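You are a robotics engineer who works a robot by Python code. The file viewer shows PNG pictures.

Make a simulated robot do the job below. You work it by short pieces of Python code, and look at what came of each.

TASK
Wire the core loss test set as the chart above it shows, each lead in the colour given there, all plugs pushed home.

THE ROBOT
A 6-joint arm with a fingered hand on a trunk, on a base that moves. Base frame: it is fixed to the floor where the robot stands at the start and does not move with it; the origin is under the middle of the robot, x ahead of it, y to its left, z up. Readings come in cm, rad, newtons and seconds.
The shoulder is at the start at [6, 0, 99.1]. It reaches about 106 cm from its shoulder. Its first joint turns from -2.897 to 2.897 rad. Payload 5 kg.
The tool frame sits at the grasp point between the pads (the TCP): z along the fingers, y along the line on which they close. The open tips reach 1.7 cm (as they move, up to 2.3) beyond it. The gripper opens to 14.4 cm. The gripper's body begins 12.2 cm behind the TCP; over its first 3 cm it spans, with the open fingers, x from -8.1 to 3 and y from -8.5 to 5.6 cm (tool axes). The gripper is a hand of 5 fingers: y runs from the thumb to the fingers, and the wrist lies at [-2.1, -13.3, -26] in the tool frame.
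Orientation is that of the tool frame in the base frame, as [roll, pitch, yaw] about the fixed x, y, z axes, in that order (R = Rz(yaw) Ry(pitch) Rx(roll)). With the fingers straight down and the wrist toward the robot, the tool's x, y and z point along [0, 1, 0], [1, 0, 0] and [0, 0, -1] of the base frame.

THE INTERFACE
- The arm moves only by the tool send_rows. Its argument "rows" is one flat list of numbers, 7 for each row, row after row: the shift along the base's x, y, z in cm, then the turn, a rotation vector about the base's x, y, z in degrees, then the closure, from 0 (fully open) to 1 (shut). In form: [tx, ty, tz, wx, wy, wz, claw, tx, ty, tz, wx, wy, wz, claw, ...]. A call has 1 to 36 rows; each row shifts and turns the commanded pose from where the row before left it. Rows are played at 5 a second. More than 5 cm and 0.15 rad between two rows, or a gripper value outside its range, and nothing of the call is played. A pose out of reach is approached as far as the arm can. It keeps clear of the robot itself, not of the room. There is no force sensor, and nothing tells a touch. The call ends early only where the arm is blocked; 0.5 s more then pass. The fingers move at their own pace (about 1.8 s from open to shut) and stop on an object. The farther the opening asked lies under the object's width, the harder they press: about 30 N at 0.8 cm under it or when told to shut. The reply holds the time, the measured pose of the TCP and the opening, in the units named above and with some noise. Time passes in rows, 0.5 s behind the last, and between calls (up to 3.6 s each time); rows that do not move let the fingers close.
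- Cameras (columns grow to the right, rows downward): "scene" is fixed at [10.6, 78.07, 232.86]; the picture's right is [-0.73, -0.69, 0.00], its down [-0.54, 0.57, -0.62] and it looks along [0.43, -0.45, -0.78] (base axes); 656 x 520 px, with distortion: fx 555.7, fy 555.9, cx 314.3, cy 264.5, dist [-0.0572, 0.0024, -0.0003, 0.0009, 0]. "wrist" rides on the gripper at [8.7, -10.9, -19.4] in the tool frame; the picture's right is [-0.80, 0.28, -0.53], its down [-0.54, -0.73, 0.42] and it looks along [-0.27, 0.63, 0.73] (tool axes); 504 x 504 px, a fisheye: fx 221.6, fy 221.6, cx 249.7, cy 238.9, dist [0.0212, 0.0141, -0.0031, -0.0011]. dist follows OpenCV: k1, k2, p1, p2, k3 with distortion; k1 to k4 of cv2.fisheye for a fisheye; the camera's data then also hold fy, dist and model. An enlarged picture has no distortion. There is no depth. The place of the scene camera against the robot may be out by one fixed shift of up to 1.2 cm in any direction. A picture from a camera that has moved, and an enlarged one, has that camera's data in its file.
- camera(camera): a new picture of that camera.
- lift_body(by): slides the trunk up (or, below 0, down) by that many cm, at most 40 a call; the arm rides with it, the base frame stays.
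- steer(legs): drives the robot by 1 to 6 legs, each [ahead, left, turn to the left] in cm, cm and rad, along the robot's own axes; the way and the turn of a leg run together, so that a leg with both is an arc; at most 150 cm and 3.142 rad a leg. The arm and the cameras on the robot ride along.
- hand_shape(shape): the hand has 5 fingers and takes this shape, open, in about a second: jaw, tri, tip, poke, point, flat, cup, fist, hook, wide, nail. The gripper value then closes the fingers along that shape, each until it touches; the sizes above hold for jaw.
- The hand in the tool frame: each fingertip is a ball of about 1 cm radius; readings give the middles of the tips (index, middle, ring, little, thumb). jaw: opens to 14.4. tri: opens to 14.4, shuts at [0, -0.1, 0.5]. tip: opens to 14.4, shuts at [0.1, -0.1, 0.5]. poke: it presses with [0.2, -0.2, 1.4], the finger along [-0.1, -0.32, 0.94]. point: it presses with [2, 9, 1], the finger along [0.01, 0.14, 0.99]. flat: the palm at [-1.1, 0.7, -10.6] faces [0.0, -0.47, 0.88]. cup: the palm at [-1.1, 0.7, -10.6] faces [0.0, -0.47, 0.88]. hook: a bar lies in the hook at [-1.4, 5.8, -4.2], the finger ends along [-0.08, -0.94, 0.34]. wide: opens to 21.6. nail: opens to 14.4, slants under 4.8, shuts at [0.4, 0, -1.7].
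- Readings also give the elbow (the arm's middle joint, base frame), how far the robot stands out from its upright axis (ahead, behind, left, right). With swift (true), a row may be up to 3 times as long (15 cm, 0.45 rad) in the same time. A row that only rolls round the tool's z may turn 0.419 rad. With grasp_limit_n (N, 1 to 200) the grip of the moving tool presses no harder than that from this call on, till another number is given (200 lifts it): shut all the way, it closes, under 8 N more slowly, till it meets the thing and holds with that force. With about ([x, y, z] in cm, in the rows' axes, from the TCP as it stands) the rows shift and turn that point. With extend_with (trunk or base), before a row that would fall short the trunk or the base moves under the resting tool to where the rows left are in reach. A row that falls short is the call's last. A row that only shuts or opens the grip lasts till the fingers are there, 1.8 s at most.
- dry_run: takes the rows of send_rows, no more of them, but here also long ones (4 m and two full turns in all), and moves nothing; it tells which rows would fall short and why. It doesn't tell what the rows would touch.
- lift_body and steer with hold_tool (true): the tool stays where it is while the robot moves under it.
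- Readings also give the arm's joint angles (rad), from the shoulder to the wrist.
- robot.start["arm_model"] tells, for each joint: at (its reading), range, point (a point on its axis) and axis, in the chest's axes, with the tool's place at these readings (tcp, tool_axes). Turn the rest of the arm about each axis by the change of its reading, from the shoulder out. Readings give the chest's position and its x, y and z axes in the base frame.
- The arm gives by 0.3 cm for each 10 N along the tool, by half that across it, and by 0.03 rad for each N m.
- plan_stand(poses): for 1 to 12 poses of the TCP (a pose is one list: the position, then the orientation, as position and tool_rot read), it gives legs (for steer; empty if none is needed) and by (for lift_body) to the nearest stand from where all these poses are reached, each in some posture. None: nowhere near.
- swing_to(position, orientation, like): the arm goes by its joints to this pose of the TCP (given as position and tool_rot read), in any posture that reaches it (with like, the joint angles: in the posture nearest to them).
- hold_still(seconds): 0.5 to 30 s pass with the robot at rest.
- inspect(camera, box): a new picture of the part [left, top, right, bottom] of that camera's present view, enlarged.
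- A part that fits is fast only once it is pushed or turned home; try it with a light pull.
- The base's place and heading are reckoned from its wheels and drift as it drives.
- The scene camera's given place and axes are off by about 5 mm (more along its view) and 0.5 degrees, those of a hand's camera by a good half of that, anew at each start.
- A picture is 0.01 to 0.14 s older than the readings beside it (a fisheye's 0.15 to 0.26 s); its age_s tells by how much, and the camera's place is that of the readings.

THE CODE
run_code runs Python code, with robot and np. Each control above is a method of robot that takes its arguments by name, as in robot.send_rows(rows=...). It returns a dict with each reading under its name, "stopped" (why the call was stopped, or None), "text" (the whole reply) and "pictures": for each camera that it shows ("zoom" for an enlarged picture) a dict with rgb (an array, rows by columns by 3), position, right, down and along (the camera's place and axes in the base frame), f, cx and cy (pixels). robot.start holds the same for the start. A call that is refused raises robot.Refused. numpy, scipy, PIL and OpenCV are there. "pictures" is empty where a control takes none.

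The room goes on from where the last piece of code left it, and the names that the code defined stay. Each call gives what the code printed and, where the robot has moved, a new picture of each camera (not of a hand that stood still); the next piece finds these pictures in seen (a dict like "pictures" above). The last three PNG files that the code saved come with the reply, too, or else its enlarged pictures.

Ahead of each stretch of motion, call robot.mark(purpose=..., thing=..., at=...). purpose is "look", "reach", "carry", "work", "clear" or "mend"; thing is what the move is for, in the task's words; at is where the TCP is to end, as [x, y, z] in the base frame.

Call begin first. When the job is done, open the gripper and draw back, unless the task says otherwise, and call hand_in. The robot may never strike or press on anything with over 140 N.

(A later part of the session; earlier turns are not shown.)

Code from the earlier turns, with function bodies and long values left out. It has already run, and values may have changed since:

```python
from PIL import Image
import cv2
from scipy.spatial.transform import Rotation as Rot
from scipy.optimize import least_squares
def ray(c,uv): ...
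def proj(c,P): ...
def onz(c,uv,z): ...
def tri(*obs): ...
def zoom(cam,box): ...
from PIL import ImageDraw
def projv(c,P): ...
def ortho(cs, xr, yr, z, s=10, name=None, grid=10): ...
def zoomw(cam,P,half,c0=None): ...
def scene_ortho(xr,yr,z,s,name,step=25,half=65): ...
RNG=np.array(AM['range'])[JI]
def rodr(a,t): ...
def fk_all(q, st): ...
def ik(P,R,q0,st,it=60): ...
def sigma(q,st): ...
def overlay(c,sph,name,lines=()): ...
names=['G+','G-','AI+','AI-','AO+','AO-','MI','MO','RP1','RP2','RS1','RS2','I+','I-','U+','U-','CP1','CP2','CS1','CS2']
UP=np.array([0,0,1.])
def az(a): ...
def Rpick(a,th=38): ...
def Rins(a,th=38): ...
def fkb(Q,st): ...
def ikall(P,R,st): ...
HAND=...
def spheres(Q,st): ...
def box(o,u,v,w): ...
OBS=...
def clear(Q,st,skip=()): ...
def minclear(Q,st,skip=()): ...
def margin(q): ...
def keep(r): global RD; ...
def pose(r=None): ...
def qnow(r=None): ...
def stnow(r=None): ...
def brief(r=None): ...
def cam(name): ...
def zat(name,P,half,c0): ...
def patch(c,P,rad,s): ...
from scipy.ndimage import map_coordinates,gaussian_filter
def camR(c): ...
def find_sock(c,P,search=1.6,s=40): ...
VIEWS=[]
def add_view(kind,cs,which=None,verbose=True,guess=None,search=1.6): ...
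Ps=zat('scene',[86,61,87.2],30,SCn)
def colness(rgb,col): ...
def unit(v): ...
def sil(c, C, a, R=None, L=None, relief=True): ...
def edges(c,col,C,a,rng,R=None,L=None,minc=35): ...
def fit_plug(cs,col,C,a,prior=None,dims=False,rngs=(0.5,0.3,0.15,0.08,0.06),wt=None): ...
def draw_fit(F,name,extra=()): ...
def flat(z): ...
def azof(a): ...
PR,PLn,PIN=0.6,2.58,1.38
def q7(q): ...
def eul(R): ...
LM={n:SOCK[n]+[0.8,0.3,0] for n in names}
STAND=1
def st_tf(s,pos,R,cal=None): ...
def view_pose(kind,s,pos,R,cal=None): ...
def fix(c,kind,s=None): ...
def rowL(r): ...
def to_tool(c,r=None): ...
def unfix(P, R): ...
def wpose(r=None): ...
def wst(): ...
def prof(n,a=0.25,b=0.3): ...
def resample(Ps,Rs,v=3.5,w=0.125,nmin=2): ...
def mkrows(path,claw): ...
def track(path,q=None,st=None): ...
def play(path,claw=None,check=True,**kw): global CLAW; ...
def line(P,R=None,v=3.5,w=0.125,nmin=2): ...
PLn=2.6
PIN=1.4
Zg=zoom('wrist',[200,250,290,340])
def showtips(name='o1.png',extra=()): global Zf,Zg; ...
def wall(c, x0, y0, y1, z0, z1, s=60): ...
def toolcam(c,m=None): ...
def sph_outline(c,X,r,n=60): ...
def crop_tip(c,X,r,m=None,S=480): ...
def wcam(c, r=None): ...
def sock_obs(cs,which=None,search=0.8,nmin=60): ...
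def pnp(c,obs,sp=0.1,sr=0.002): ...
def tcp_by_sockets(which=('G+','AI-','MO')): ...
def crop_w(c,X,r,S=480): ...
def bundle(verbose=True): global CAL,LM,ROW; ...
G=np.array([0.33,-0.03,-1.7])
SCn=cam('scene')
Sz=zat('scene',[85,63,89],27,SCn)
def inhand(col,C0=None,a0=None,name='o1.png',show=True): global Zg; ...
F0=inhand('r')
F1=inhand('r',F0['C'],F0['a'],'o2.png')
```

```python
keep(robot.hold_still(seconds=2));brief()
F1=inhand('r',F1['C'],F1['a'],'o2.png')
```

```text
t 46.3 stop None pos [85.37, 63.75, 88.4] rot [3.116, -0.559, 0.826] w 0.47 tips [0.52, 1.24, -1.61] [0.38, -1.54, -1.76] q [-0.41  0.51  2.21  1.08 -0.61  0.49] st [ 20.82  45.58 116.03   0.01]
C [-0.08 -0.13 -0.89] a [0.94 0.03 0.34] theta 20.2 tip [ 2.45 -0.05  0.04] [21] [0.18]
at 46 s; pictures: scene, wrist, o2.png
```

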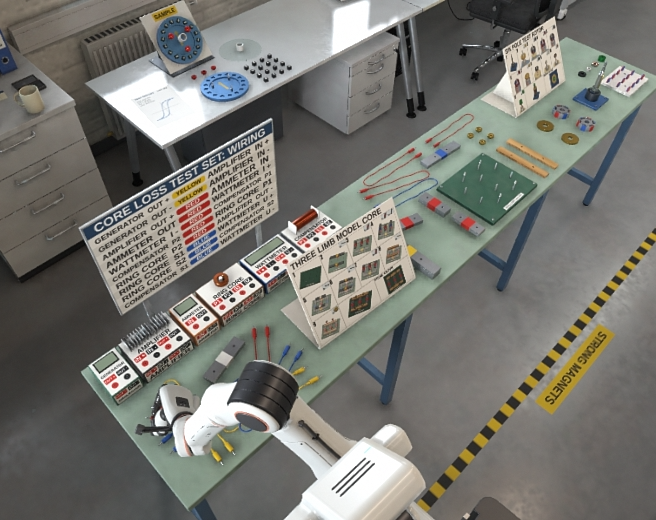

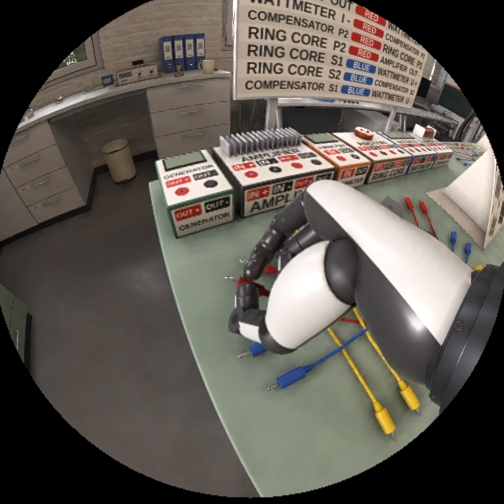

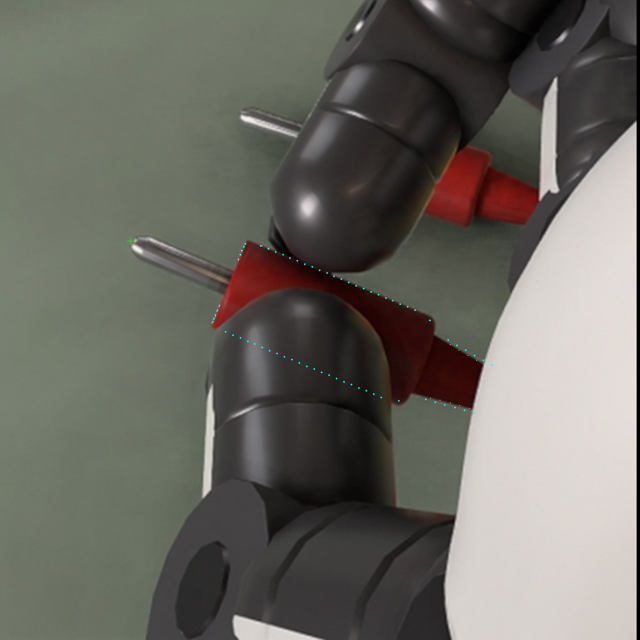

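```python
HAND[:]=np.array([[0.4,3.0,-3.0,1.4],[0.6,5.2,-5.0,1.4],[0.8,4,-8.7,1.6],[0.3,-3.5,-2.8,1.25],[0.3,-5.6,-3.9,1.8],[0.7,-5.2,-10,2.7],[0.5,-4.5,-13.5,2.7],
 [-1.5,2.3,-4.6,1.3],[-3.8,2,-5.6,1.3],[-5.8,1,-6.9,1.2],[-2,3.5,-9,2.2],[-5.5,2.5,-10,2.4],[-5,-1,-13,3.2],[-0.5,0,-13,3.2],[-2.1,-4,-16,4.5],[-2.1,-7,-18,4.8],[-2.1,-9.5,-21,4.8],
 [8.9,-11.5,-20.2,2.2],[5,-10,-20,1.5]])
OBS['bench']=box([60.5,73,80],[-9,-245,0],[54,-2,0],[0,0,6.2])
OBS['boxes']=box([97.2,69,80],[-3.2,-91,0],[14,-.5,0],[0,0,12.1]);OBS['tops']=box([104.8,57,80],[-2.8,-79,0],[7,-.25,0],[0,0,15.8])
OBS['chart']=box([111.6,53,99.8],[-2.2,-61,0],[0,0,40],[1.5,0,0]);OBS['card']=box([68.7,15.7,86.2],[-4.4,-42,0],[14.6,-1.6,26.9],[0.5,0,0])
def smooth(t): t=np.clip(t,0,1);return t*t*(3-2*t)
def bez(pts,n=40):
    pts=np.array(pts,float);t=np.linspace(0,1,n)[:,None,None];B=np.tile(pts,(n,1,1))
    while B.shape[1]>1: B=B[:,:-1]*(1-t)+B[:,1:]*t
    return B[:,0]
def hand_ang(R):
    y=R[:,1];a=azof(y)+90;d=az(a);return a,np.degrees(np.arctan2(R[:,2]@d,-R[2,2]))
def arc(Pend,Rend,via=(),dyaw=None,ra=(0.1,0.9),rt=(0.1,0.9),n=40,start=None,pt=None):
    # the pinch point follows a Bezier curve; yaw and pitch of the hand blend on the way
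    P0_,R0_=start or wpose();pt=G if pt is None else pt
    a0,t0=hand_ang(R0_);a1,t1=hand_ang(Rend);da=(a1-a0+180)%360-180
    if dyaw is not None and da*dyaw<0: da+=360*np.sign(dyaw)
    e0=Rot.from_matrix(Rpick(a0,t0).T@R0_).as_rotvec();e1=Rot.from_matrix(Rpick(a1,t1).T@Rend).as_rotvec()
    B=bez([P0_+R0_@pt,*via,Pend+Rend@pt],n);Ps=[];Rs=[]
    for b,t in zip(B,np.linspace(0,1,n)):
        fa=smooth((t-ra[0])/(ra[1]-ra[0]));ft=smooth((t-rt[0])/(rt[1]-rt[0]))
        R=Rpick(a0+da*fa,t0+(t1-t0)*ft)@Rot.from_rotvec(e0+(e1-e0)*smooth(t)).as_matrix();Ps.append(b-R@pt);Rs.append(R)
    return Ps,Rs
def review(path,q=None,st=None):
    st=st or wst();Q,ok=track(path,q,st)
    if len(Q)==0: print('no IK');return False
    c=clear(Q,st);dq=np.abs(np.diff(np.vstack([qnow() if q is None else q,Q]),axis=0)).max(0)
    print('ok',ok,len(Q),'/',len(path),'qend',Q[-1],'min|q5| %.2f'%np.abs(Q[:,4]).min(),'maxstep',dq,'lim %.2f'%min((Q-RNG[:,0]).min(),(RNG[:,1]-Q).min()),{k:round(float(v.min()),1) for k,v in c.items() if v.min()<8});return ok
def Rfor(a,psi):
    # hand orientation that points the in-hand axis a straight down, hand leaning toward azimuth psi
    th=np.degrees(np.arctan2(a[2],a[0]));R=Rpick(psi,th-90);v=R@a
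    ax=np.cross(v,-UP);return Rot.from_rotvec(ax/max(np.linalg.norm(ax),1e-9)*np.arccos(np.clip(-v[2],-1,1))).as_matrix()@R
tip=F1['C']+2.7*F1['a']
for psi in (120,140,160,180):
    Re=Rfor(F1['a'],psi);Pe=LM['AO+']+[0,0,3]-Re@tip;g0=wpose()[0]+wpose()[1]@G
    path=resample(*arc(Pe,Re,[g0+[0,0,10],Pe+Re@G+[-3,0,6]]),v=2.0,w=0.11);print(psi,end=' ');review(path)
```

```text
120 ok True 28 / 28 qend [-0.3   0.7   1.85  1.2  -1.   -1.6 ] min|q5| 0.38 maxstep [0.03 0.04 0.05 0.25 0.08 0.37] lim 0.35 {'boxes': 4.5, 'tops': 2.6, 'bench': 3.9}
140 ok True 30 / 30 qend [-0.15  0.62  2.02  0.49 -0.91 -1.26] min|q5| 0.33 maxstep [0.04 0.04 0.04 0.24 0.09 0.36] lim 0.35 {'boxes': 4.5, 'tops': 4.3, 'bench': 3.9}
160 ok True 33 / 33 qend [ 0.05  0.61  2.04 -0.23 -0.95 -0.89] min|q5| 0.27 maxstep [0.05 0.05 0.04 0.32 0.12 0.36] lim 0.35 {'boxes': 4.5, 'tops': 5.5, 'bench': 3.9, 'bar': 8.0}
180 ok True 35 / 35 qend [ 0.22  0.67  1.9  -0.82 -1.12 -0.54] min|q5| 0.05 maxstep [0.05 0.07 0.05 1.33 0.12 1.22] lim 0.13 {'boxes': 4.5, 'tops': 6.4, 'bench': 3.9, 'bar': 7.6}
at 46 s; pictures: none, as the robot has not moved
```

```python
Re=Rfor(F1['a'],145);Pe=LM['AO+']+[0,0,3]-Re@tip
path=resample(*arc(Pe,Re,[g0+[0,0,10],Pe+Re@G+[-3,0,6]]),v=2.0,w=0.11);review(path)
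print(robot.dry_run(rows=mkrows(path,1))['text'])
robot.mark(purpose='carry',thing='red lead to AMPLIFIER OUT +',at=(Pe-[0,0,4.4]).tolist())
play(path+[path[-1]]);showtips()
F2=inhand('r',F1['C'],F1['a'],'o2.png')
SCn=cam('scene');Sz=zat('scene',[92,52,96],60,SCn);Image.fromarray(Sz['rgb']).save('o3.png')
```

```text
ok True 31 / 31 qend [-0.1   0.61  2.04  0.3  -0.91 -1.17] min|q5| 0.31 maxstep [0.04 0.05 0.04 0.24 0.1  0.35] lim 0.35 {'boxes': 4.5, 'tops': 4.6, 'bench': 3.9}
every row is in reach
fingertips at the last pose, as now bent (base frame): [[99.0, 49.5, 97.5], [93.6, 51.7, 101.4], [93.4, 51.5, 104.0], [93.2, 51.5, 105.8], [97.5, 47.3, 97.8]]
t 52.8 stop None pos [99.79, 47.57, 97.44] rot [-3.069, 1.217, 2.597] w 0.45 tips [0.52, 1.24, -1.61] [0.38, -1.54, -1.76] q [-0.1   0.6   2.05  0.31 -0.91 -1.17] st [ 20.87  45.54 116.03   0.01]
  err [0.06 0.05 0.05] [ 4. -2. -2.] rows 32
C [ 0.04 -0.33 -1.2 ] a [0.96 0.06 0.26] theta 15.2 tip [ 2.64 -0.17 -0.49] [19] [0.2]
at 57 s; pictures: scene, wrist, o1.png, o2.png, o3.png
```

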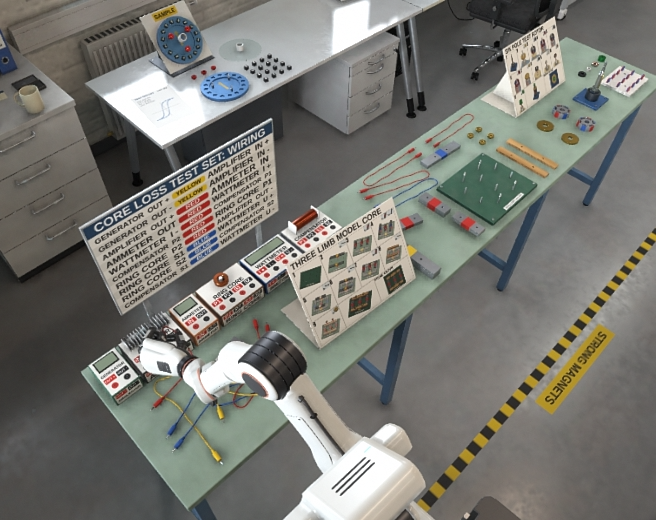

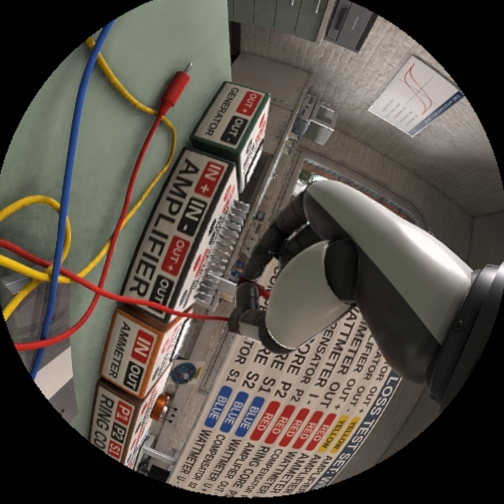

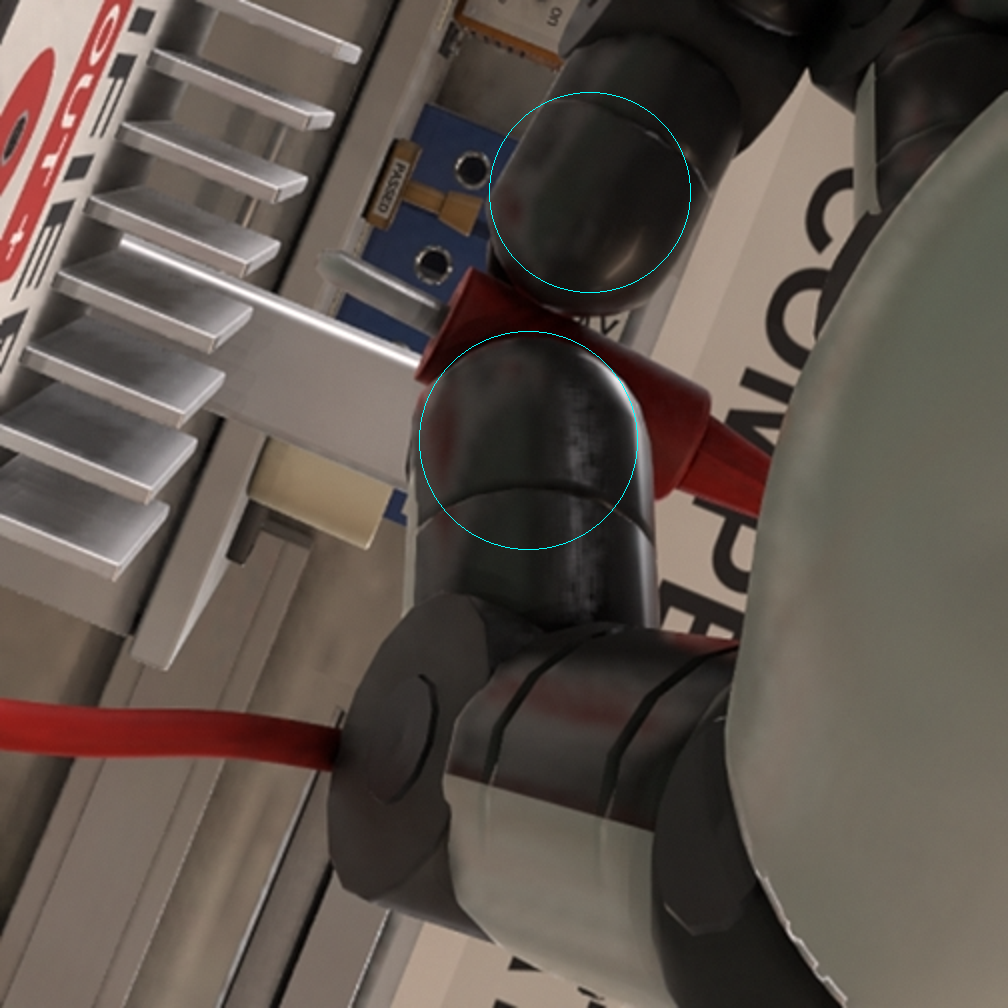

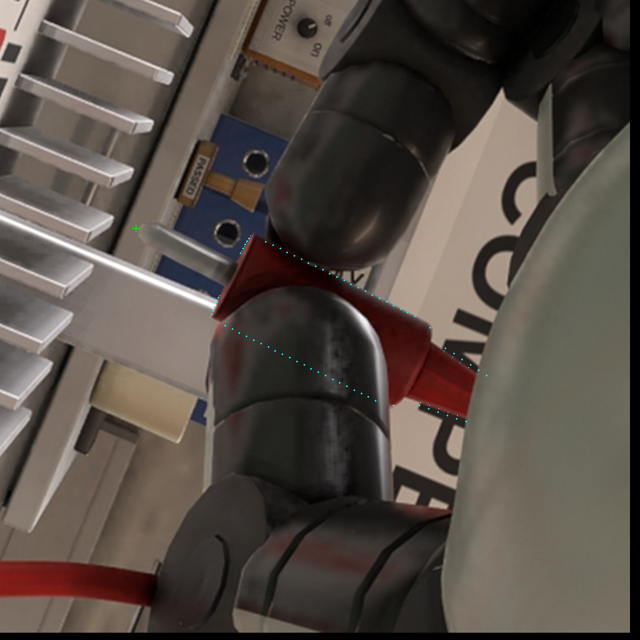

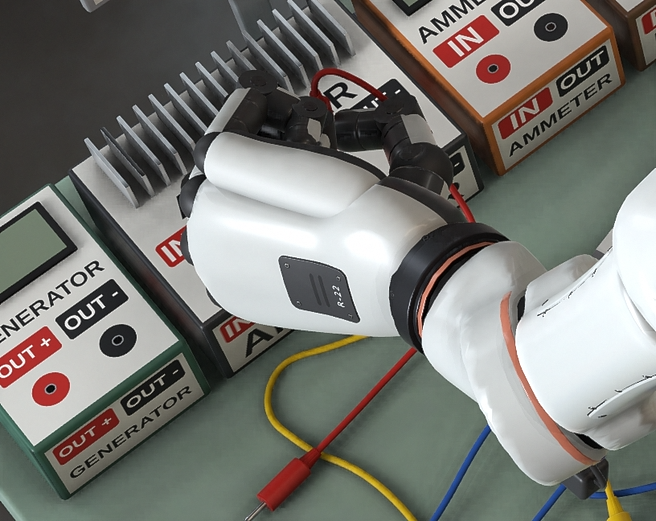

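```python
WCn=seen['wrist'];Wf=wcam(WCn)
Z=[zat('wrist',LM[n],42,Wf) for n in ('G-','AI-','AO-','MO','RP2')]
obs=sock_obs([wcam(z) for z in Z],search=1.6,nmin=50);print(list(obs))
p,Rc,e=pnp(Wf,obs);print(p-Wf['position'],Rot.from_matrix(Rc@camR(Wf).T).as_rotvec()*1000,e)
Image.fromarray(np.hstack([patch(wcam(Z[1]),LM['AO+'],5,50)[0],patch(wcam(Z[3]),LM['MO'],5,50)[0]])).save('o1.png')
Zp=zoom('wrist',[222,256,282,316]);print(Zp['f'])
im=np.clip((Zp['rgb']/255.)**0.6*255,0,255).astype(np.uint8)
Image.fromarray(im).resize((1008,1008),Image.BICUBIC).save('o2.png')
Image.fromarray(np.hstack([Z[1]['rgb'],Z[3]['rgb']])).save('o3.png')
```

```text
['G+', 'G-', 'AI-', 'AO+', 'AO-', 'MI', 'MO', 'RP1', 'RP2', 'RS1', 'RS2']
[-0.11 -0.2   0.16] [-1.31 -0.94  0.19] 0.6656007170248681
1758.0
at 65 s; pictures: o1.png, o2.png, o3.png
```

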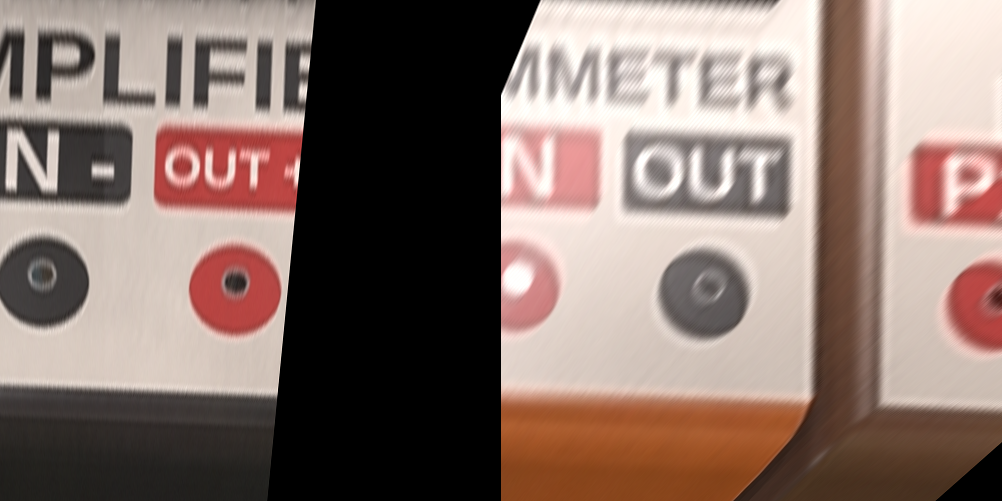

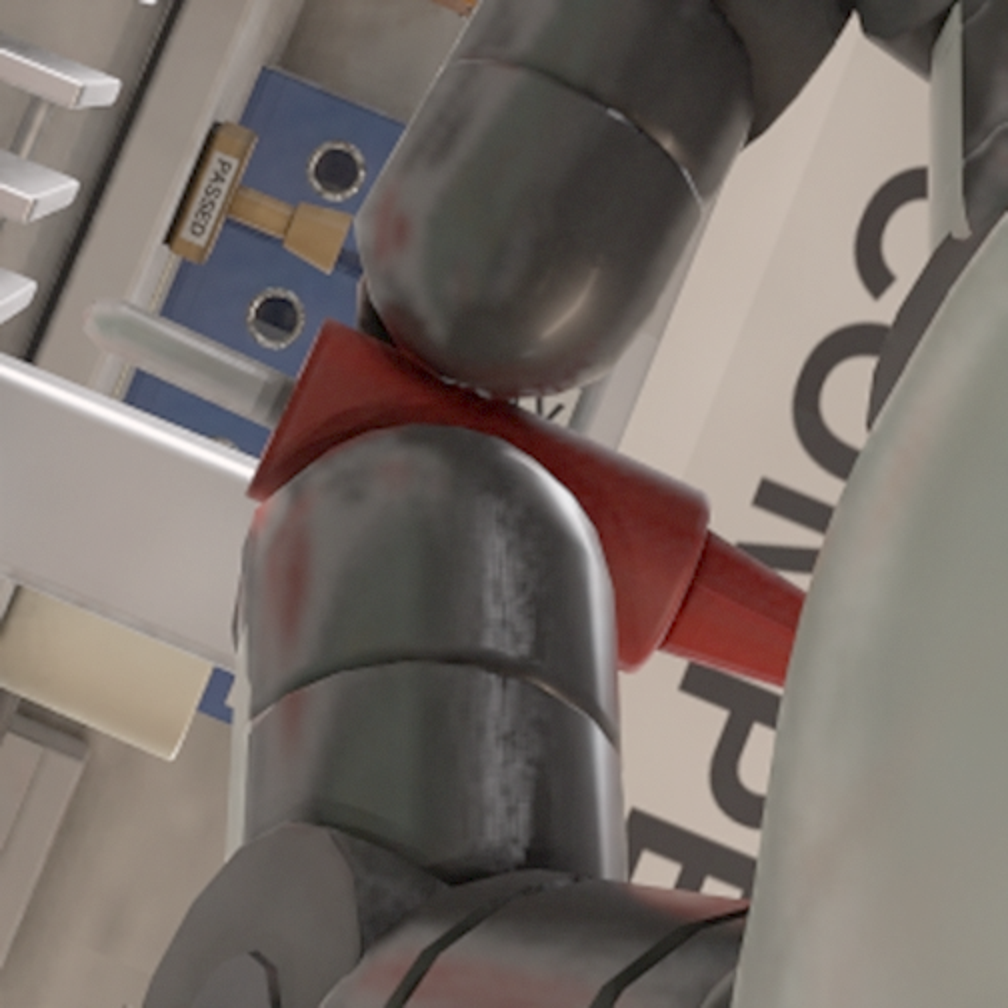

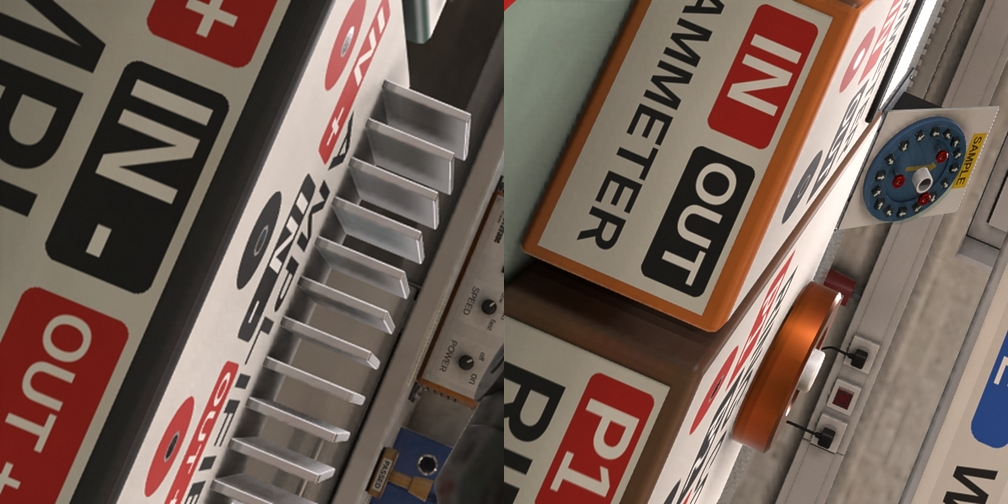

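```python
RHO={1:0.04,-1:0.08};RPIN=0.165
def sil2(c,C,a):
    o=np.array(c['position']);w=o-C;v=w-(w@a)*a;D=np.linalg.norm(v);v/=D;b=np.cross(a,v);out=[]
    for sg in(1,-1):
        n=PR/D*v+sg*np.sqrt(1-(PR/D)**2)*b
        for t in np.linspace(-PLn/2+.13,PLn/2-.08,30): out.append((t,PR*n,n,'side'))
        for t in np.linspace(.2,.85,6): out.append((-PLn/2-t,(0.40-0.11*t)*sg*b,unit(sg*b-0.11*a),'rel'))
        for t in np.linspace(.25,1.05,8): out.append((PLn/2+t,RPIN*sg*b,sg*b,'pin'))
    for e in(1,-1):
        rho=RHO[e];t0=e*(PLn/2-rho);facing=e*(w@a-t0)>0
        for s in np.linspace(-.95,.95,25):
            n=(-1 if facing else 1)*np.sqrt(1-s*s)*v+s*b;lat=abs(s)*(PR-rho)
            Pc=C+t0*a+(PR-rho)*n;N=unit(np.cross(np.cross(a,n),Pc-o));N*=np.sign(N@(e*a))
            k='front' if e==1 else 'rear'
            if e==1 and lat<0.22 and facing: continue
            if e==1 and lat<0.22: k='frontp'
            if e==-1 and lat<0.44:
                if facing or lat>0.34: continue
                k='rearin'
            r=(PR-rho)*n+rho*N;out.append((t0+r@a,r-(r@a)*a,N,k))
        ax=unit(a-(a@unit(w))*unit(w))
        for sg in(1,-1):
            for ps in(0.6,1.0):
                u=np.cos(ps)*e*ax+np.sin(ps)*sg*b;n=unit(u-(u@a)*a);r=(PR-rho)*n+rho*u;out.append((t0+r@a,r-(r@a)*a,u,'corner'))
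    out.append((PLn/2+PIN,0*a,a,'tip'))
    return out
def isplug(rgb,col):
    r,g,b=rgb/(rgb.sum()+12)
    return {'r':r-g>0.22,'y':min(r,g)-b>0.17 and r>g*0.98,'b':b-r>0.14}[col]
def edges2(c,col,C,a,rng):
    if '_s' not in c: c['_s']=gaussian_filter(c['rgb'].astype(np.float32),(0.7,0.7,0))
    F=c['_s'];S=sil2(c,C,a);P=np.array([C+t*a+r for t,r,_,_ in S]);uv=projv(c,P)
    nn=projv(c,P+0.01*np.array([s[2] for s in S]))-uv;nn/=np.linalg.norm(nn,axis=1)[:,None]
    pxs=c['f']/((C-c['position'])@c['along']);k0=max(1.0,c['f']/1300);m=max(1.5,rng*pxs);pad=int(round(12*k0));ts=np.arange(-int(4*m)-pad,int(4*m)+pad+1)*0.25
    pr=np.stack([map_coordinates(F[...,j],[uv[:,1:]+nn[:,1:]*ts,uv[:,:1]+nn[:,:1]*ts],order=1,mode='nearest') for j in range(3)],-1)
    E=[];h,w=F.shape[:2]
    for i,s in enumerate(S):
        if not(3<uv[i,0]<w-4 and 3<uv[i,1]<h-4): continue
        p=pr[i];d=p[:-2*pad]-p[2*pad:];gr=np.gradient(p,axis=0)
        if s[3] in('pin','tip'):
            if rng>0.09: continue
            sc=np.linalg.norm(gr,axis=1)[pad:-pad];k=np.argmax(sc);need=25
        elif s[3]=='rearin':
            if rng>0.09: continue
            sc=-gr.sum(1)[pad:-pad];k=np.argmax(sc);need=6
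            if not(isplug(p[k],col) and isplug(p[k+2*pad],col)) or sc[k]<0.5: continue
        else:
            cn=colness(p,col)/(p.sum(1)+30)**0.7;sc=-np.gradient(cn)[pad:-pad];k=np.argmax(sc);need=18
            if not isplug(p[k],col) or isplug(p[k+2*pad],col): continue
        if k in(0,len(sc)-1): continue
        if s[3]=='rearin': g=np.clip(-gr[k+pad//2:k+2*pad-pad//2+1].sum(1),0,None);tt=ts[k+pad//2:k+2*pad-pad//2+1];con=g.sum()
        else:
            con=np.linalg.norm(d[k]);g=np.clip(-(gr[k:k+2*pad+1]@d[k]),0,None);tt=ts[k:k+2*pad+1]
        if con<need or g.max()<=0: continue
        g=np.clip(g-0.4*g.max(),0,None);E.append((s[0],s[1],uv[i]+(g@tt)/g.sum()*nn[i],nn[i],s[3],pxs))
    return E
WK={'side':1,'rel':0.5,'pin':0.4,'tip':1.5,'front':1,'frontp':0.6,'rear':1,'rearin':0.7,'corner':0.8}
def fit2(c,col,C,a,prior=None,rngs=(0.25,0.15,0.08,0.05,0.04)):
    C=np.array(C,float);a=unit(a)
    for rng in rngs:
        E=edges2(c,col,C,a,rng)
        if len(E)<6: return None
        t,r,uv,nn=[np.array([e[j] for e in E]) for j in range(4)];wk=np.array([WK[e[4]] for e in E]);pxs=E[0][5]
        rel=np.array([e[4]=='rel' for e in E]);pin=np.array([e[4]=='pin' for e in E])
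        e1=unit(np.cross(a,[0.3,0.2,1]));e2=np.cross(a,e1);sg=max(0.006,rng/7)*pxs
        def res(p):
            Rm=Rot.from_rotvec(p[3]*e1+p[4]*e2).as_matrix();C2=C+p[:3];a2=Rm@a
            P=C2+np.outer(t,a2)+(r@Rm.T)*(1+rel*p[5]+pin*p[6])[:,None];x=((projv(c,P)-uv)*nn).sum(1)/sg
            return np.r_[wk*np.sign(x)*np.sqrt(np.log1p(x*x)),p[5:]*10,p[:5]*0.3,prior(C2,a2) if prior else []]
        f=least_squares(res,np.zeros(7),x_scale=[1,1,1,.3,.3,.3,.3],max_nfev=30);p=f.x
        a=Rot.from_rotvec(p[3]*e1+p[4]*e2).apply(a);C=C+p[:3]
    kinds={k:sum(e[4]==k for e in E) for k in WK}
    return dict(C=C,a=a,E=E,c=c,kinds=kinds,rms=float(np.median(np.abs(f.fun[:len(E)]/wk))),tip=C+(PLn/2+PIN)*a,rad=p[5:])
def draw2(F,name,extra=(),S=900,half=3.0,gam=0.7):
    c=F['c'];u,v=proj(c,F['C']+0.4*F['a']);h=half*c['f']/((F['C']-c['position'])@c['along']);k=S/(2*h)
    M=np.array([[k,0,-k*(u-h)],[0,k,-k*(v-h)]]);im=cv2.warpAffine(c['rgb'],M,(S,S),flags=cv2.INTER_CUBIC)
    I=Image.fromarray((255*(im/255.)**gam).astype(np.uint8));D=ImageDraw.Draw(I)
    for t,r,*_ in sil2(c,F['C'],F['a']): q=M@[*proj(c,F['C']+t*F['a']+r),1];D.ellipse([q[0]-1,q[1]-1,q[0]+1,q[1]+1],fill='cyan')
    for e in F['E']: q=M@[*e[2],1];D.ellipse([q[0]-1,q[1]-1,q[0]+1,q[1]+1],fill='yellow' if F.get('col')!='y' else 'magenta')
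    for P in extra: q=M@[*proj(c,P),1];D.line([q[0]-6,q[1],q[0]+6,q[1]],fill='lime');D.line([q[0],q[1]-6,q[0],q[1]+6],fill='lime')
    if name: I.save(name)
    return np.array(I)
def rep(F): print('C',F['C'],'a',F['a'],'theta %.1f'%np.degrees(np.arctan2(F['a'][2],F['a'][0])),'tip',F['tip'],'rms %.2f'%F['rms'],F['kinds'],F['rad'])
for cc in (toolcam(Zp),toolcam(Zg)):
  for a0 in ([.97,.06,.25],[.9,.1,.42]):
    F=fit2(cc,'r',F2['C'],a0,lambda C,a:[(C[1]+0.15)/0.4,a[1]/0.3]);rep(F)
draw2(F,'o1.png');
```

```text
C [ 0.1  -0.38 -1.4 ] a [0.96 0.05 0.29] theta 16.8 tip [ 2.68 -0.25 -0.62] rms 0.61 {'side': 14, 'rel': 5, 'pin': 14, 'tip': 1, 'front': 16, 'frontp': 0, 'rear': 4, 'rearin': 16, 'corner': 6} [0. 0.]
C [ 0.09 -0.38 -1.39] a [0.96 0.05 0.29] theta 16.8 tip [ 2.68 -0.25 -0.61] rms 0.56 {'side': 14, 'rel': 6, 'pin': 14, 'tip': 1, 'front': 16, 'frontp': 0, 'rear': 4, 'rearin': 16, 'corner': 6} [-0.  0.]
C [ 0.22 -0.62 -1.69] a [0.93 0.13 0.33] theta 19.7 tip [ 2.74 -0.28 -0.78] rms 0.53 {'side': 11, 'rel': 5, 'pin': 9, 'tip': 0, 'front': 12, 'frontp': 0, 'rear': 2, 'rearin': 15, 'corner': 5} [0.08 0.01]
C [ 0.23 -0.63 -1.7 ] a [0.93 0.13 0.34] theta 19.9 tip [ 2.74 -0.29 -0.79] rms 0.57 {'side': 11, 'rel': 5, 'pin': 10, 'tip': 0, 'front': 13, 'frontp': 0, 'rear': 2, 'rearin': 15, 'corner': 5} [0.06 0.  ]
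at 65 s; pictures: o1.png
```

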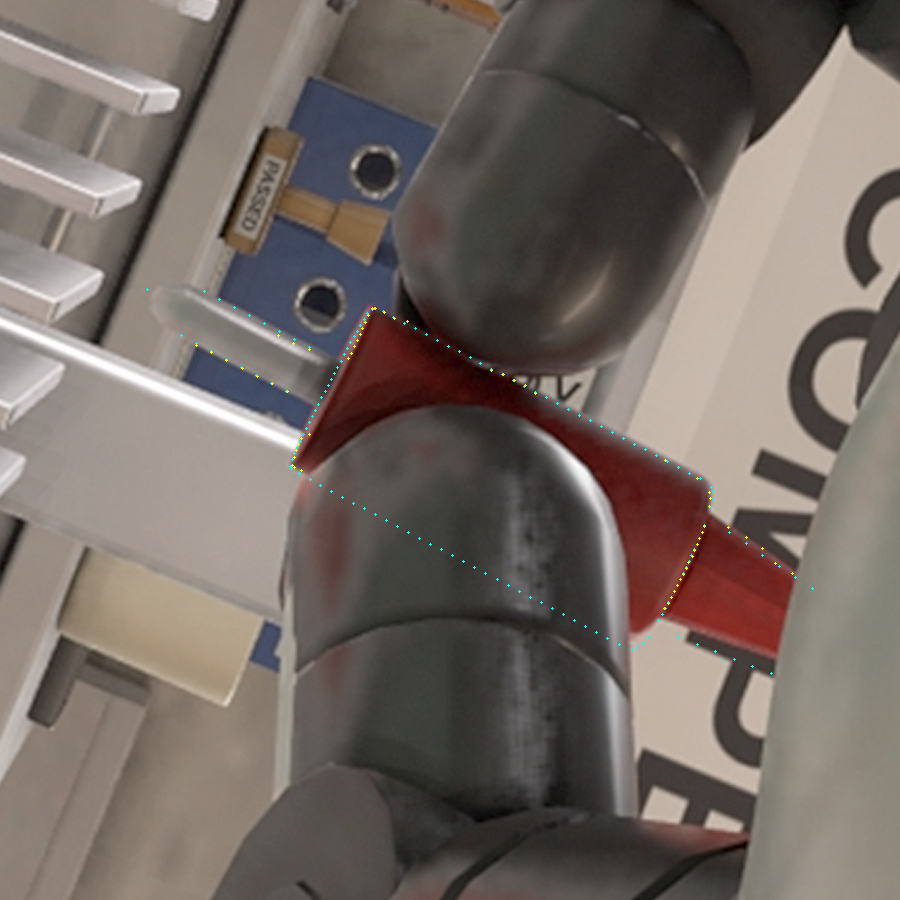

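```python
def strip(c,C,a,s=200,tr=(-3,3),wr=0.9):
    C=np.array(C,float);b=unit(np.cross(a,C-c['position']));T,W=np.meshgrid(np.arange(tr[0],tr[1],1/s),np.arange(-wr,wr,1/s))
    uv=projv(c,C+T[...,None]*a+W[...,None]*b).astype(np.float32);im=cv2.remap(np.ascontiguousarray(c['rgb']),uv[...,0],uv[...,1],cv2.INTER_CUBIC)
    return im
def ticks(im,s=200,tr=(-3,3),marks=(-2.3,-1.3,1.3,2.7)):
    I=Image.fromarray(im);D=ImageDraw.Draw(I);H=im.shape[0]
    for t in np.arange(tr[0],tr[1],0.1): u=(t-tr[0])*s;D.line([u,0,u,6],fill='white')
    for t in marks: u=(t-tr[0])*s;D.line([u,0,u,40],fill='cyan');D.line([u,H-40,u,H],fill='cyan')
    for w in(-.6,0,.6): v=H/2+w*s;D.line([0,v,25,v],fill='cyan');D.line([im.shape[1]-25,v,im.shape[1],v],fill='cyan')
    return np.array(I)
Pf=fix(Ps,'scene');out=[]
for uv,a0 in (((338,200),40),((313,349),46)):
    f=fit_plug([Pf],'r',onz(Pf,uv,86.8),az(a0),flat(86.8));out.append(ticks(strip(Pf,f['C'],f['a'])));print(f['C'],np.degrees(np.arcsin(f['a']@unit(Pf['position']-f['C']))))
Zr=wcam(zoom('wrist',[135,48,219,132]));f=fit_plug([Zr],'r',onz(Wf,(176,89),86.8),az(105),flat(86.8),rngs=(0.9,0.5,0.3,0.15,0.08));print(f['C'],f['a'],np.degrees(np.arcsin(f['a']@unit(Zr['position']-f['C']))));out.append(ticks(strip(Zr,f['C'],f['a'])))
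Image.fromarray(np.vstack(out)).save('o1.png')
Image.fromarray(np.vstack([ticks(strip(toolcam(Zp),[0.1,-0.38,-1.4],unit([0.96,0.05,0.29])))])).save('o2.png')
```

```text
[88.36 59.78 86.8 ] -16.68192293818826
[85.52 62.71 86.8 ] -14.219793083884243
[89.28 60.01 86.8 ] [-0.13  0.99 -0.  ] -23.475902118324345
at 70 s; pictures: o1.png, o2.png
```

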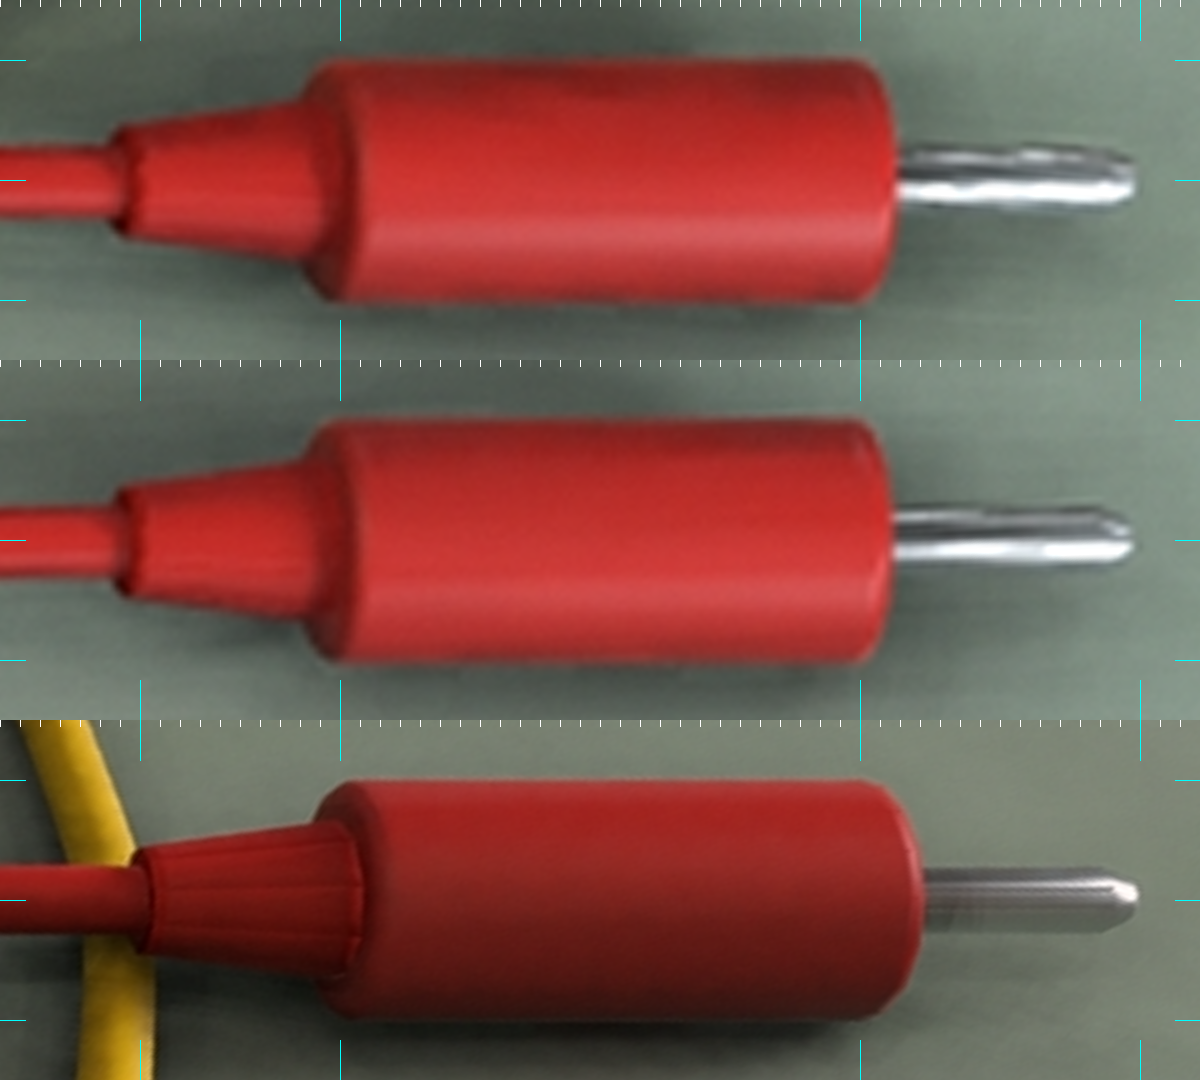

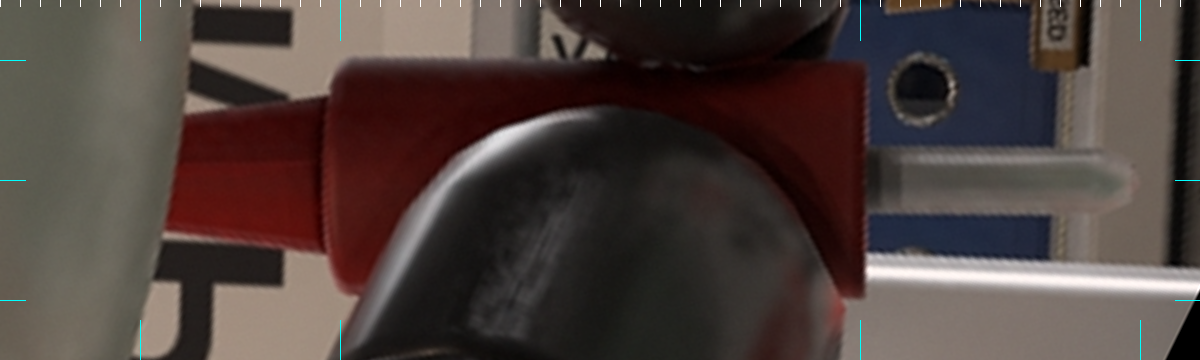

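```python
PLn=2.75;PIN=1.4
def sil2(c,C,a):
    o=np.array(c['position']);w=o-C;v=w-(w@a)*a;D=np.linalg.norm(v);v/=D;b=np.cross(a,v);out=[];h=PLn/2
    for sg in(1,-1):
        n=PR/D*v+sg*np.sqrt(1-(PR/D)**2)*b
        for t in np.linspace(-h+.17,h-.07,30): out.append((t,PR*n,n,'side'))
        for t in np.linspace(.2,.75,6): out.append((-h-t,(0.395-0.135*t)*sg*b,unit(sg*b-0.13*a),'rel'))
        for t in np.linspace(.25,1.1,8): out.append((h+t,RPIN*sg*b,sg*b,'pin'))
    for e,Re in((1,0.595),(-1,0.51)):
        t0=e*h;facing=e*(w@a-t0)>0
        for s in np.linspace(-.9,.9,25):
            n=(-1 if facing else 1)*np.sqrt(1-s*s)*v+s*b;lat=abs(s)*Re
            Pc=C+t0*a+Re*n;N=unit(np.cross(np.cross(a,n),Pc-o));N*=np.sign(N@(e*a));k='front' if e==1 else 'rear'
            if e==1 and lat<0.22:
                if facing: continue
                k='frontp'
            if e==-1 and lat<0.44:
                if lat>0.35: continue
                k='rearin'
                if facing:
                    n=np.sqrt(1-s*s)*v+s*b
                    if lat>0.3: continue
                    n=n*0.395/Re;Pc=C+t0*a+Re*n;N=unit(np.cross(np.cross(a,n),Pc-o));N*=np.sign(N@(e*a))
            out.append((t0,Re*n,N,k))
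    out.append((h+PIN,0*a,a,'tip'))
    return out
def edges2(c,col,C,a,rng):
    if '_s' not in c: c['_s']=gaussian_filter(c['rgb'].astype(np.float32),(0.6,0.6,0))
    F=c['_s'];S=sil2(c,C,a);P=np.array([C+t*a+r for t,r,_,_ in S]);uv=projv(c,P)
    nn=projv(c,P+0.01*np.array([s[2] for s in S]))-uv;nn/=np.linalg.norm(nn,axis=1)[:,None]
    pxs=c['f']/((C-c['position'])@c['along']);k0=max(1.0,c['f']/1300);m=max(1.5,rng*pxs);pad=int(round(10*k0));ts=np.arange(-int(4*m)-2*pad,int(4*m)+2*pad+1)*0.25
    pr=np.stack([map_coordinates(F[...,j],[uv[:,1:]+nn[:,1:]*ts,uv[:,:1]+nn[:,:1]*ts],order=1,mode='nearest') for j in range(3)],-1)
    E=[];h,w=F.shape[:2];fine=rng<0.09
    for i,s in enumerate(S):
        if not(3<uv[i,0]<w-4 and 3<uv[i,1]<h-4): continue
        p=pr[i];gr=np.gradient(p,axis=0);sl=slice(2*pad,-2*pad);kd=s[3]
        if kd in('pin','tip','rearin') and not fine: continue
        if kd=='rearin': sc=-gr.sum(1)[sl]
        elif fine: sc=np.linalg.norm(gr,axis=1)[sl]
        else: sc=-np.gradient(colness(p,col)/(p.sum(1)+30)**0.7)[sl]
        k=np.argmax(sc)
        if k in(0,len(sc)-1): continue
        k+=2*pad;d=p[k-pad]-p[k+pad]
        if kd=='rearin':
            if not(isplug(p[k-2*pad],col) and isplug(p[k+2*pad],col)): continue
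            hp=pad//2;g=np.clip(-gr[k-hp:k+hp+1].sum(1),0,None);tt=ts[k-hp:k+hp+1]
            if g.sum()<6: continue
        else:
            if kd not in('pin','tip') and (not isplug(p[k-2*pad],col) or isplug(p[k+pad],col)): continue
            if np.linalg.norm(d)<(25 if kd in('pin','tip') else 15): continue
            g=np.clip(-(gr[k-pad:k+pad+1]@d),0,None);tt=ts[k-pad:k+pad+1]
        if g.max()<=0: continue
        g=np.clip(g-0.5*g.max(),0,None);E.append((s[0],s[1],uv[i]+(g@tt)/g.sum()*nn[i],nn[i],kd,pxs))
    return E
WK={'side':0.6,'rel':0.6,'pin':0.6,'tip':1.2,'front':1,'frontp':0.6,'rear':1,'rearin':0.7}
def handprior(C,a): return [(C[1]+0.14)/0.08,a[1]/0.2]
def inhand(col,C0,a0,name='o1.png',prior=handprior):
    global Zp
    Zp=zoom('wrist',[218,252,288,322]);c=toolcam(Zp);F=fit2(c,col,C0,a0,prior,rngs=(0.3,0.2,0.12,0.08,0.05,0.04));F['col']=col;rep(F)
    if name: Image.fromarray(np.vstack([draw2(F,None,S=1200,half=3.0)[200:1000],ticks(strip(c,F['C'],F['a']),marks=(-2.275,-1.375,1.375,2.775))])).save(name)
    return F
for cc in (toolcam(Zp),toolcam(Zg)):
  for pri in (lambda C,a:[(C[1]+0.15)/0.5,a[1]/0.3],handprior):
    F=fit2(cc,'r',[-0.05,-0.14,-1.0],[.95,.06,.3],pri);rep(F)
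F2=inhand('r',F['C'],F['a'])
```

```text
C [-0.17 -0.04 -0.82] a [0.93 0.08 0.36] theta 21.2 tip [2.41 0.18 0.18] rms 0.43 {'side': 22, 'rel': 10, 'pin': 14, 'tip': 0, 'front': 16, 'frontp': 0, 'rear': 2, 'rearin': 19} [0.05 0.05]
C [-0.15 -0.06 -0.87] a [0.93 0.08 0.37] theta 21.6 tip [2.42 0.17 0.15] rms 0.41 {'side': 22, 'rel': 10, 'pin': 14, 'tip': 0, 'front': 16, 'frontp': 0, 'rear': 2, 'rearin': 19} [0.04 0.04]
C [-0.27  0.01 -0.63] a [0.96 0.06 0.27] theta 15.5 tip [2.4  0.18 0.11] rms 0.49 {'side': 20, 'rel': 9, 'pin': 14, 'tip': 0, 'front': 13, 'frontp': 0, 'rear': 2, 'rearin': 19} [ 0.04 -0.04]
C [-0.22 -0.05 -0.72] a [0.96 0.07 0.28] theta 16.6 tip [2.43 0.15 0.07] rms 0.55 {'side': 21, 'rel': 12, 'pin': 13, 'tip': 0, 'front': 14, 'frontp': 0, 'rear': 2, 'rearin': 19} [ 0.07 -0.04]
C [-0.19  0.07 -0.72] a [0.95 0.04 0.32] theta 18.8 tip [2.43 0.19 0.18] rms 0.50 {'side': 21, 'rel': 12, 'pin': 12, 'tip': 0, 'front': 9, 'frontp': 1, 'rear': 2, 'rearin': 19} [0.08 0.05]
at 74 s; pictures: o1.png
```

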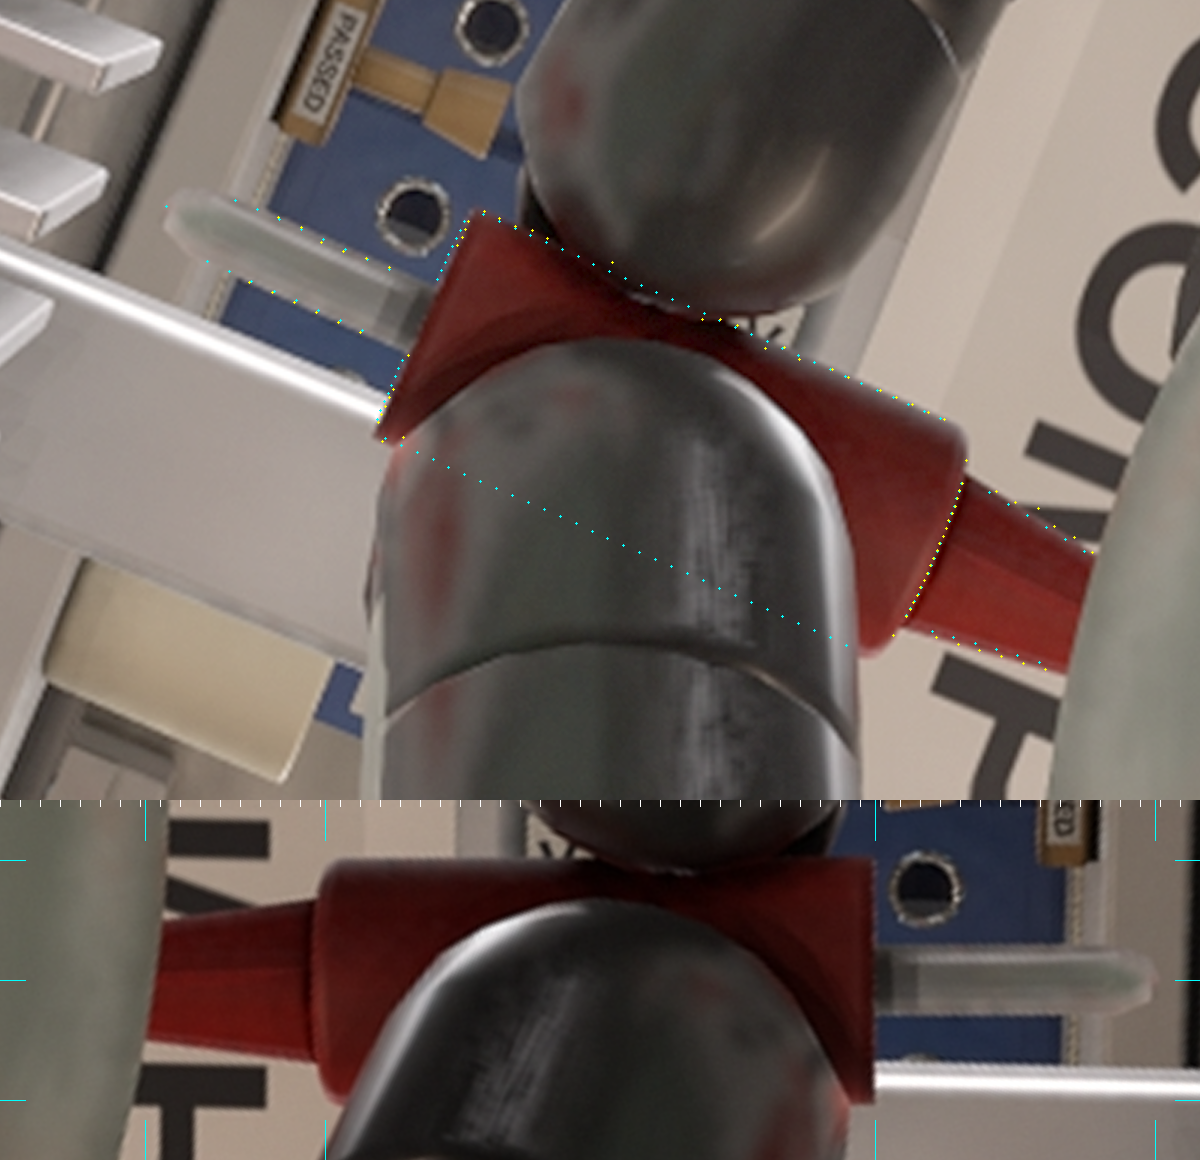

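```python
def add_obs(obs,c0):
    VIEWS.append(dict(kind='wrist',stand=STAND,pos=np.array(c0['position']),R=Rot.from_matrix(camR(c0)).as_matrix(),obs=obs))
add_obs(obs,WCn);bundle()
def locate(target,span=3,search=1.6,store=False):
    # true tool pose from the sockets near the target
    c0=cam('wrist');Wf=wcam(c0);i=names.index(target);cs=[];done=set()
    for j in sorted(range(max(0,i-2*span),min(20,i+2*span+1)),key=lambda j:abs(j-i)):
        if j in done: continue
        uv=proj(Wf,LM[names[j]])
        if np.hypot(*(uv-[250,239]))>215: continue
        c=wcam(zat('wrist',LM[names[j]],42,Wf));cs.append(c)
        for k in range(20):
            u=proj(c,LM[names[k]])
            if 70<u[0]<434 and 70<u[1]<434: done.add(k)
    obs=sock_obs(cs,search=search,nmin=50)
    if len(obs)<2: print('too few sockets',list(obs));return (*wpose(),obs)
    p,Rc,e=pnp(Wf,obs,0.15,0.002);t=toolcam({});Rt=Rc@camR(t).T;Pt=p-Rt@t['position']
    print('pnp',list(obs),'e %.2f'%e,'shift',Pt-wpose()[0])
    if store: add_obs(obs,c0)
    return Pt,Rt,obs
def aim(F,target,h,Pt,Rt,upright=True):
    v=Rt@F['a'];ax=np.cross(v,-UP);dR=Rot.from_rotvec(unit(ax)*np.arccos(np.clip(-v[2],-1,1))*upright).as_matrix()
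    print('tip-socket',Pt+Rt@F['tip']-LM[target],'tilt %.1f'%np.degrees(np.arccos(-v[2])))
    Rn=dR@Rt;Pn=LM[target]+[0,0,h]-Rn@F['tip'];P,R=wpose();return P+Pn-Pt,dR@R
F2=fit2(toolcam(Zp),'r',[-0.15,-0.06,-0.87],[.93,.08,.36],lambda C,a:[(C[1]+0.1)/0.08,(a@unit(C+1.375*a-toolcam({})['position']))/0.01]);rep(F2)
Pt,Rt,obs=locate('AO+')
Pn,Rn=aim(F2,'AO+',0.45,Pt,Rt)
path=line(Pn,Rn,v=1.0,w=0.05);play(path+[path[-1]])
F3=inhand('r',F2['C'],F2['a']);Pt,Rt,obs=locate('AO+');aim(F3,'AO+',0,Pt,Rt)
draw2(F3,'o2.png',extra=[Rt.T@(LM['AO+']-Pt)]);
```

```text
mount [ 0.13 -0.06  0.53] [-1.15  1.88  2.37] sd [0.05 0.06 0.1 ] [1.82 1.62 1.49]
scene [ 0.27 -0.14 -0.01] [-4.6  -2.27  9.95]
stands {0: (array([-0.03, -0.34,  0.03]), array([ 0.19, -0.02,  5.7 ]))}
row [99.659, 65.9454, 91.975, -0.0348, 4.002, 6.073, -0.0003] sd [0.093, 0.055, 0.085, 0.002, 0.004, 0.008, 0.001]
rms [0.21, 0.33, 0.21, 0.12, 0.19, 0.31, 0.66]
dv [(0.03, 2.5), (0.0, 0.0), (0.12, 1.1), (0.03, 1.5), (0.06, 1.7), (0.11, 2.4), (0.03, 0.5)]
C [-0.25  0.12 -0.61] a [0.94 0.05 0.33] theta 19.5 tip [2.36 0.26 0.32] rms 0.50 {'side': 23, 'rel': 12, 'pin': 13, 'tip': 0, 'front': 16, 'frontp': 9, 'rear': 2, 'rearin': 19} [0.07 0.07]
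pnp ['AO+', 'AO-', 'AI-', 'AI+', 'MI', 'MO', 'G+', 'G-', 'RP1', 'RP2', 'RS1', 'RS2'] e 0.59 shift [-0.17 -0.18  0.08]
tip-socket [ 0.28 -0.03  3.21] tilt 1.5
t 85.0 stop None pos [99.52, 47.7, 94.68] rot [-2.984, 1.225, 2.673] w 0.46 tips [0.52, 1.24, -1.61] [0.29, -1.36, -1.83] q [-0.12  0.66  2.03  0.35 -0.96 -1.19] st [ 20.87  45.55 116.03   0.01]
  err [ 0.    0.04 -0.01] [-3.  3. -4.] rows 5
C [-0.04 -0.1  -0.99] a [0.93 0.06 0.37] theta 21.5 tip [2.54 0.07 0.03] rms 0.44 {'side': 16, 'rel': 12, 'pin': 10, 'tip': 1, 'front': 2, 'frontp': 0, 'rear': 2, 'rearin': 19} [-0.    0.06]
too few sockets []
tip-socket [-0.22  0.25  0.3 ] tilt 2.0
at 85 s; pictures: scene, wrist, o1.png, o2.png
```

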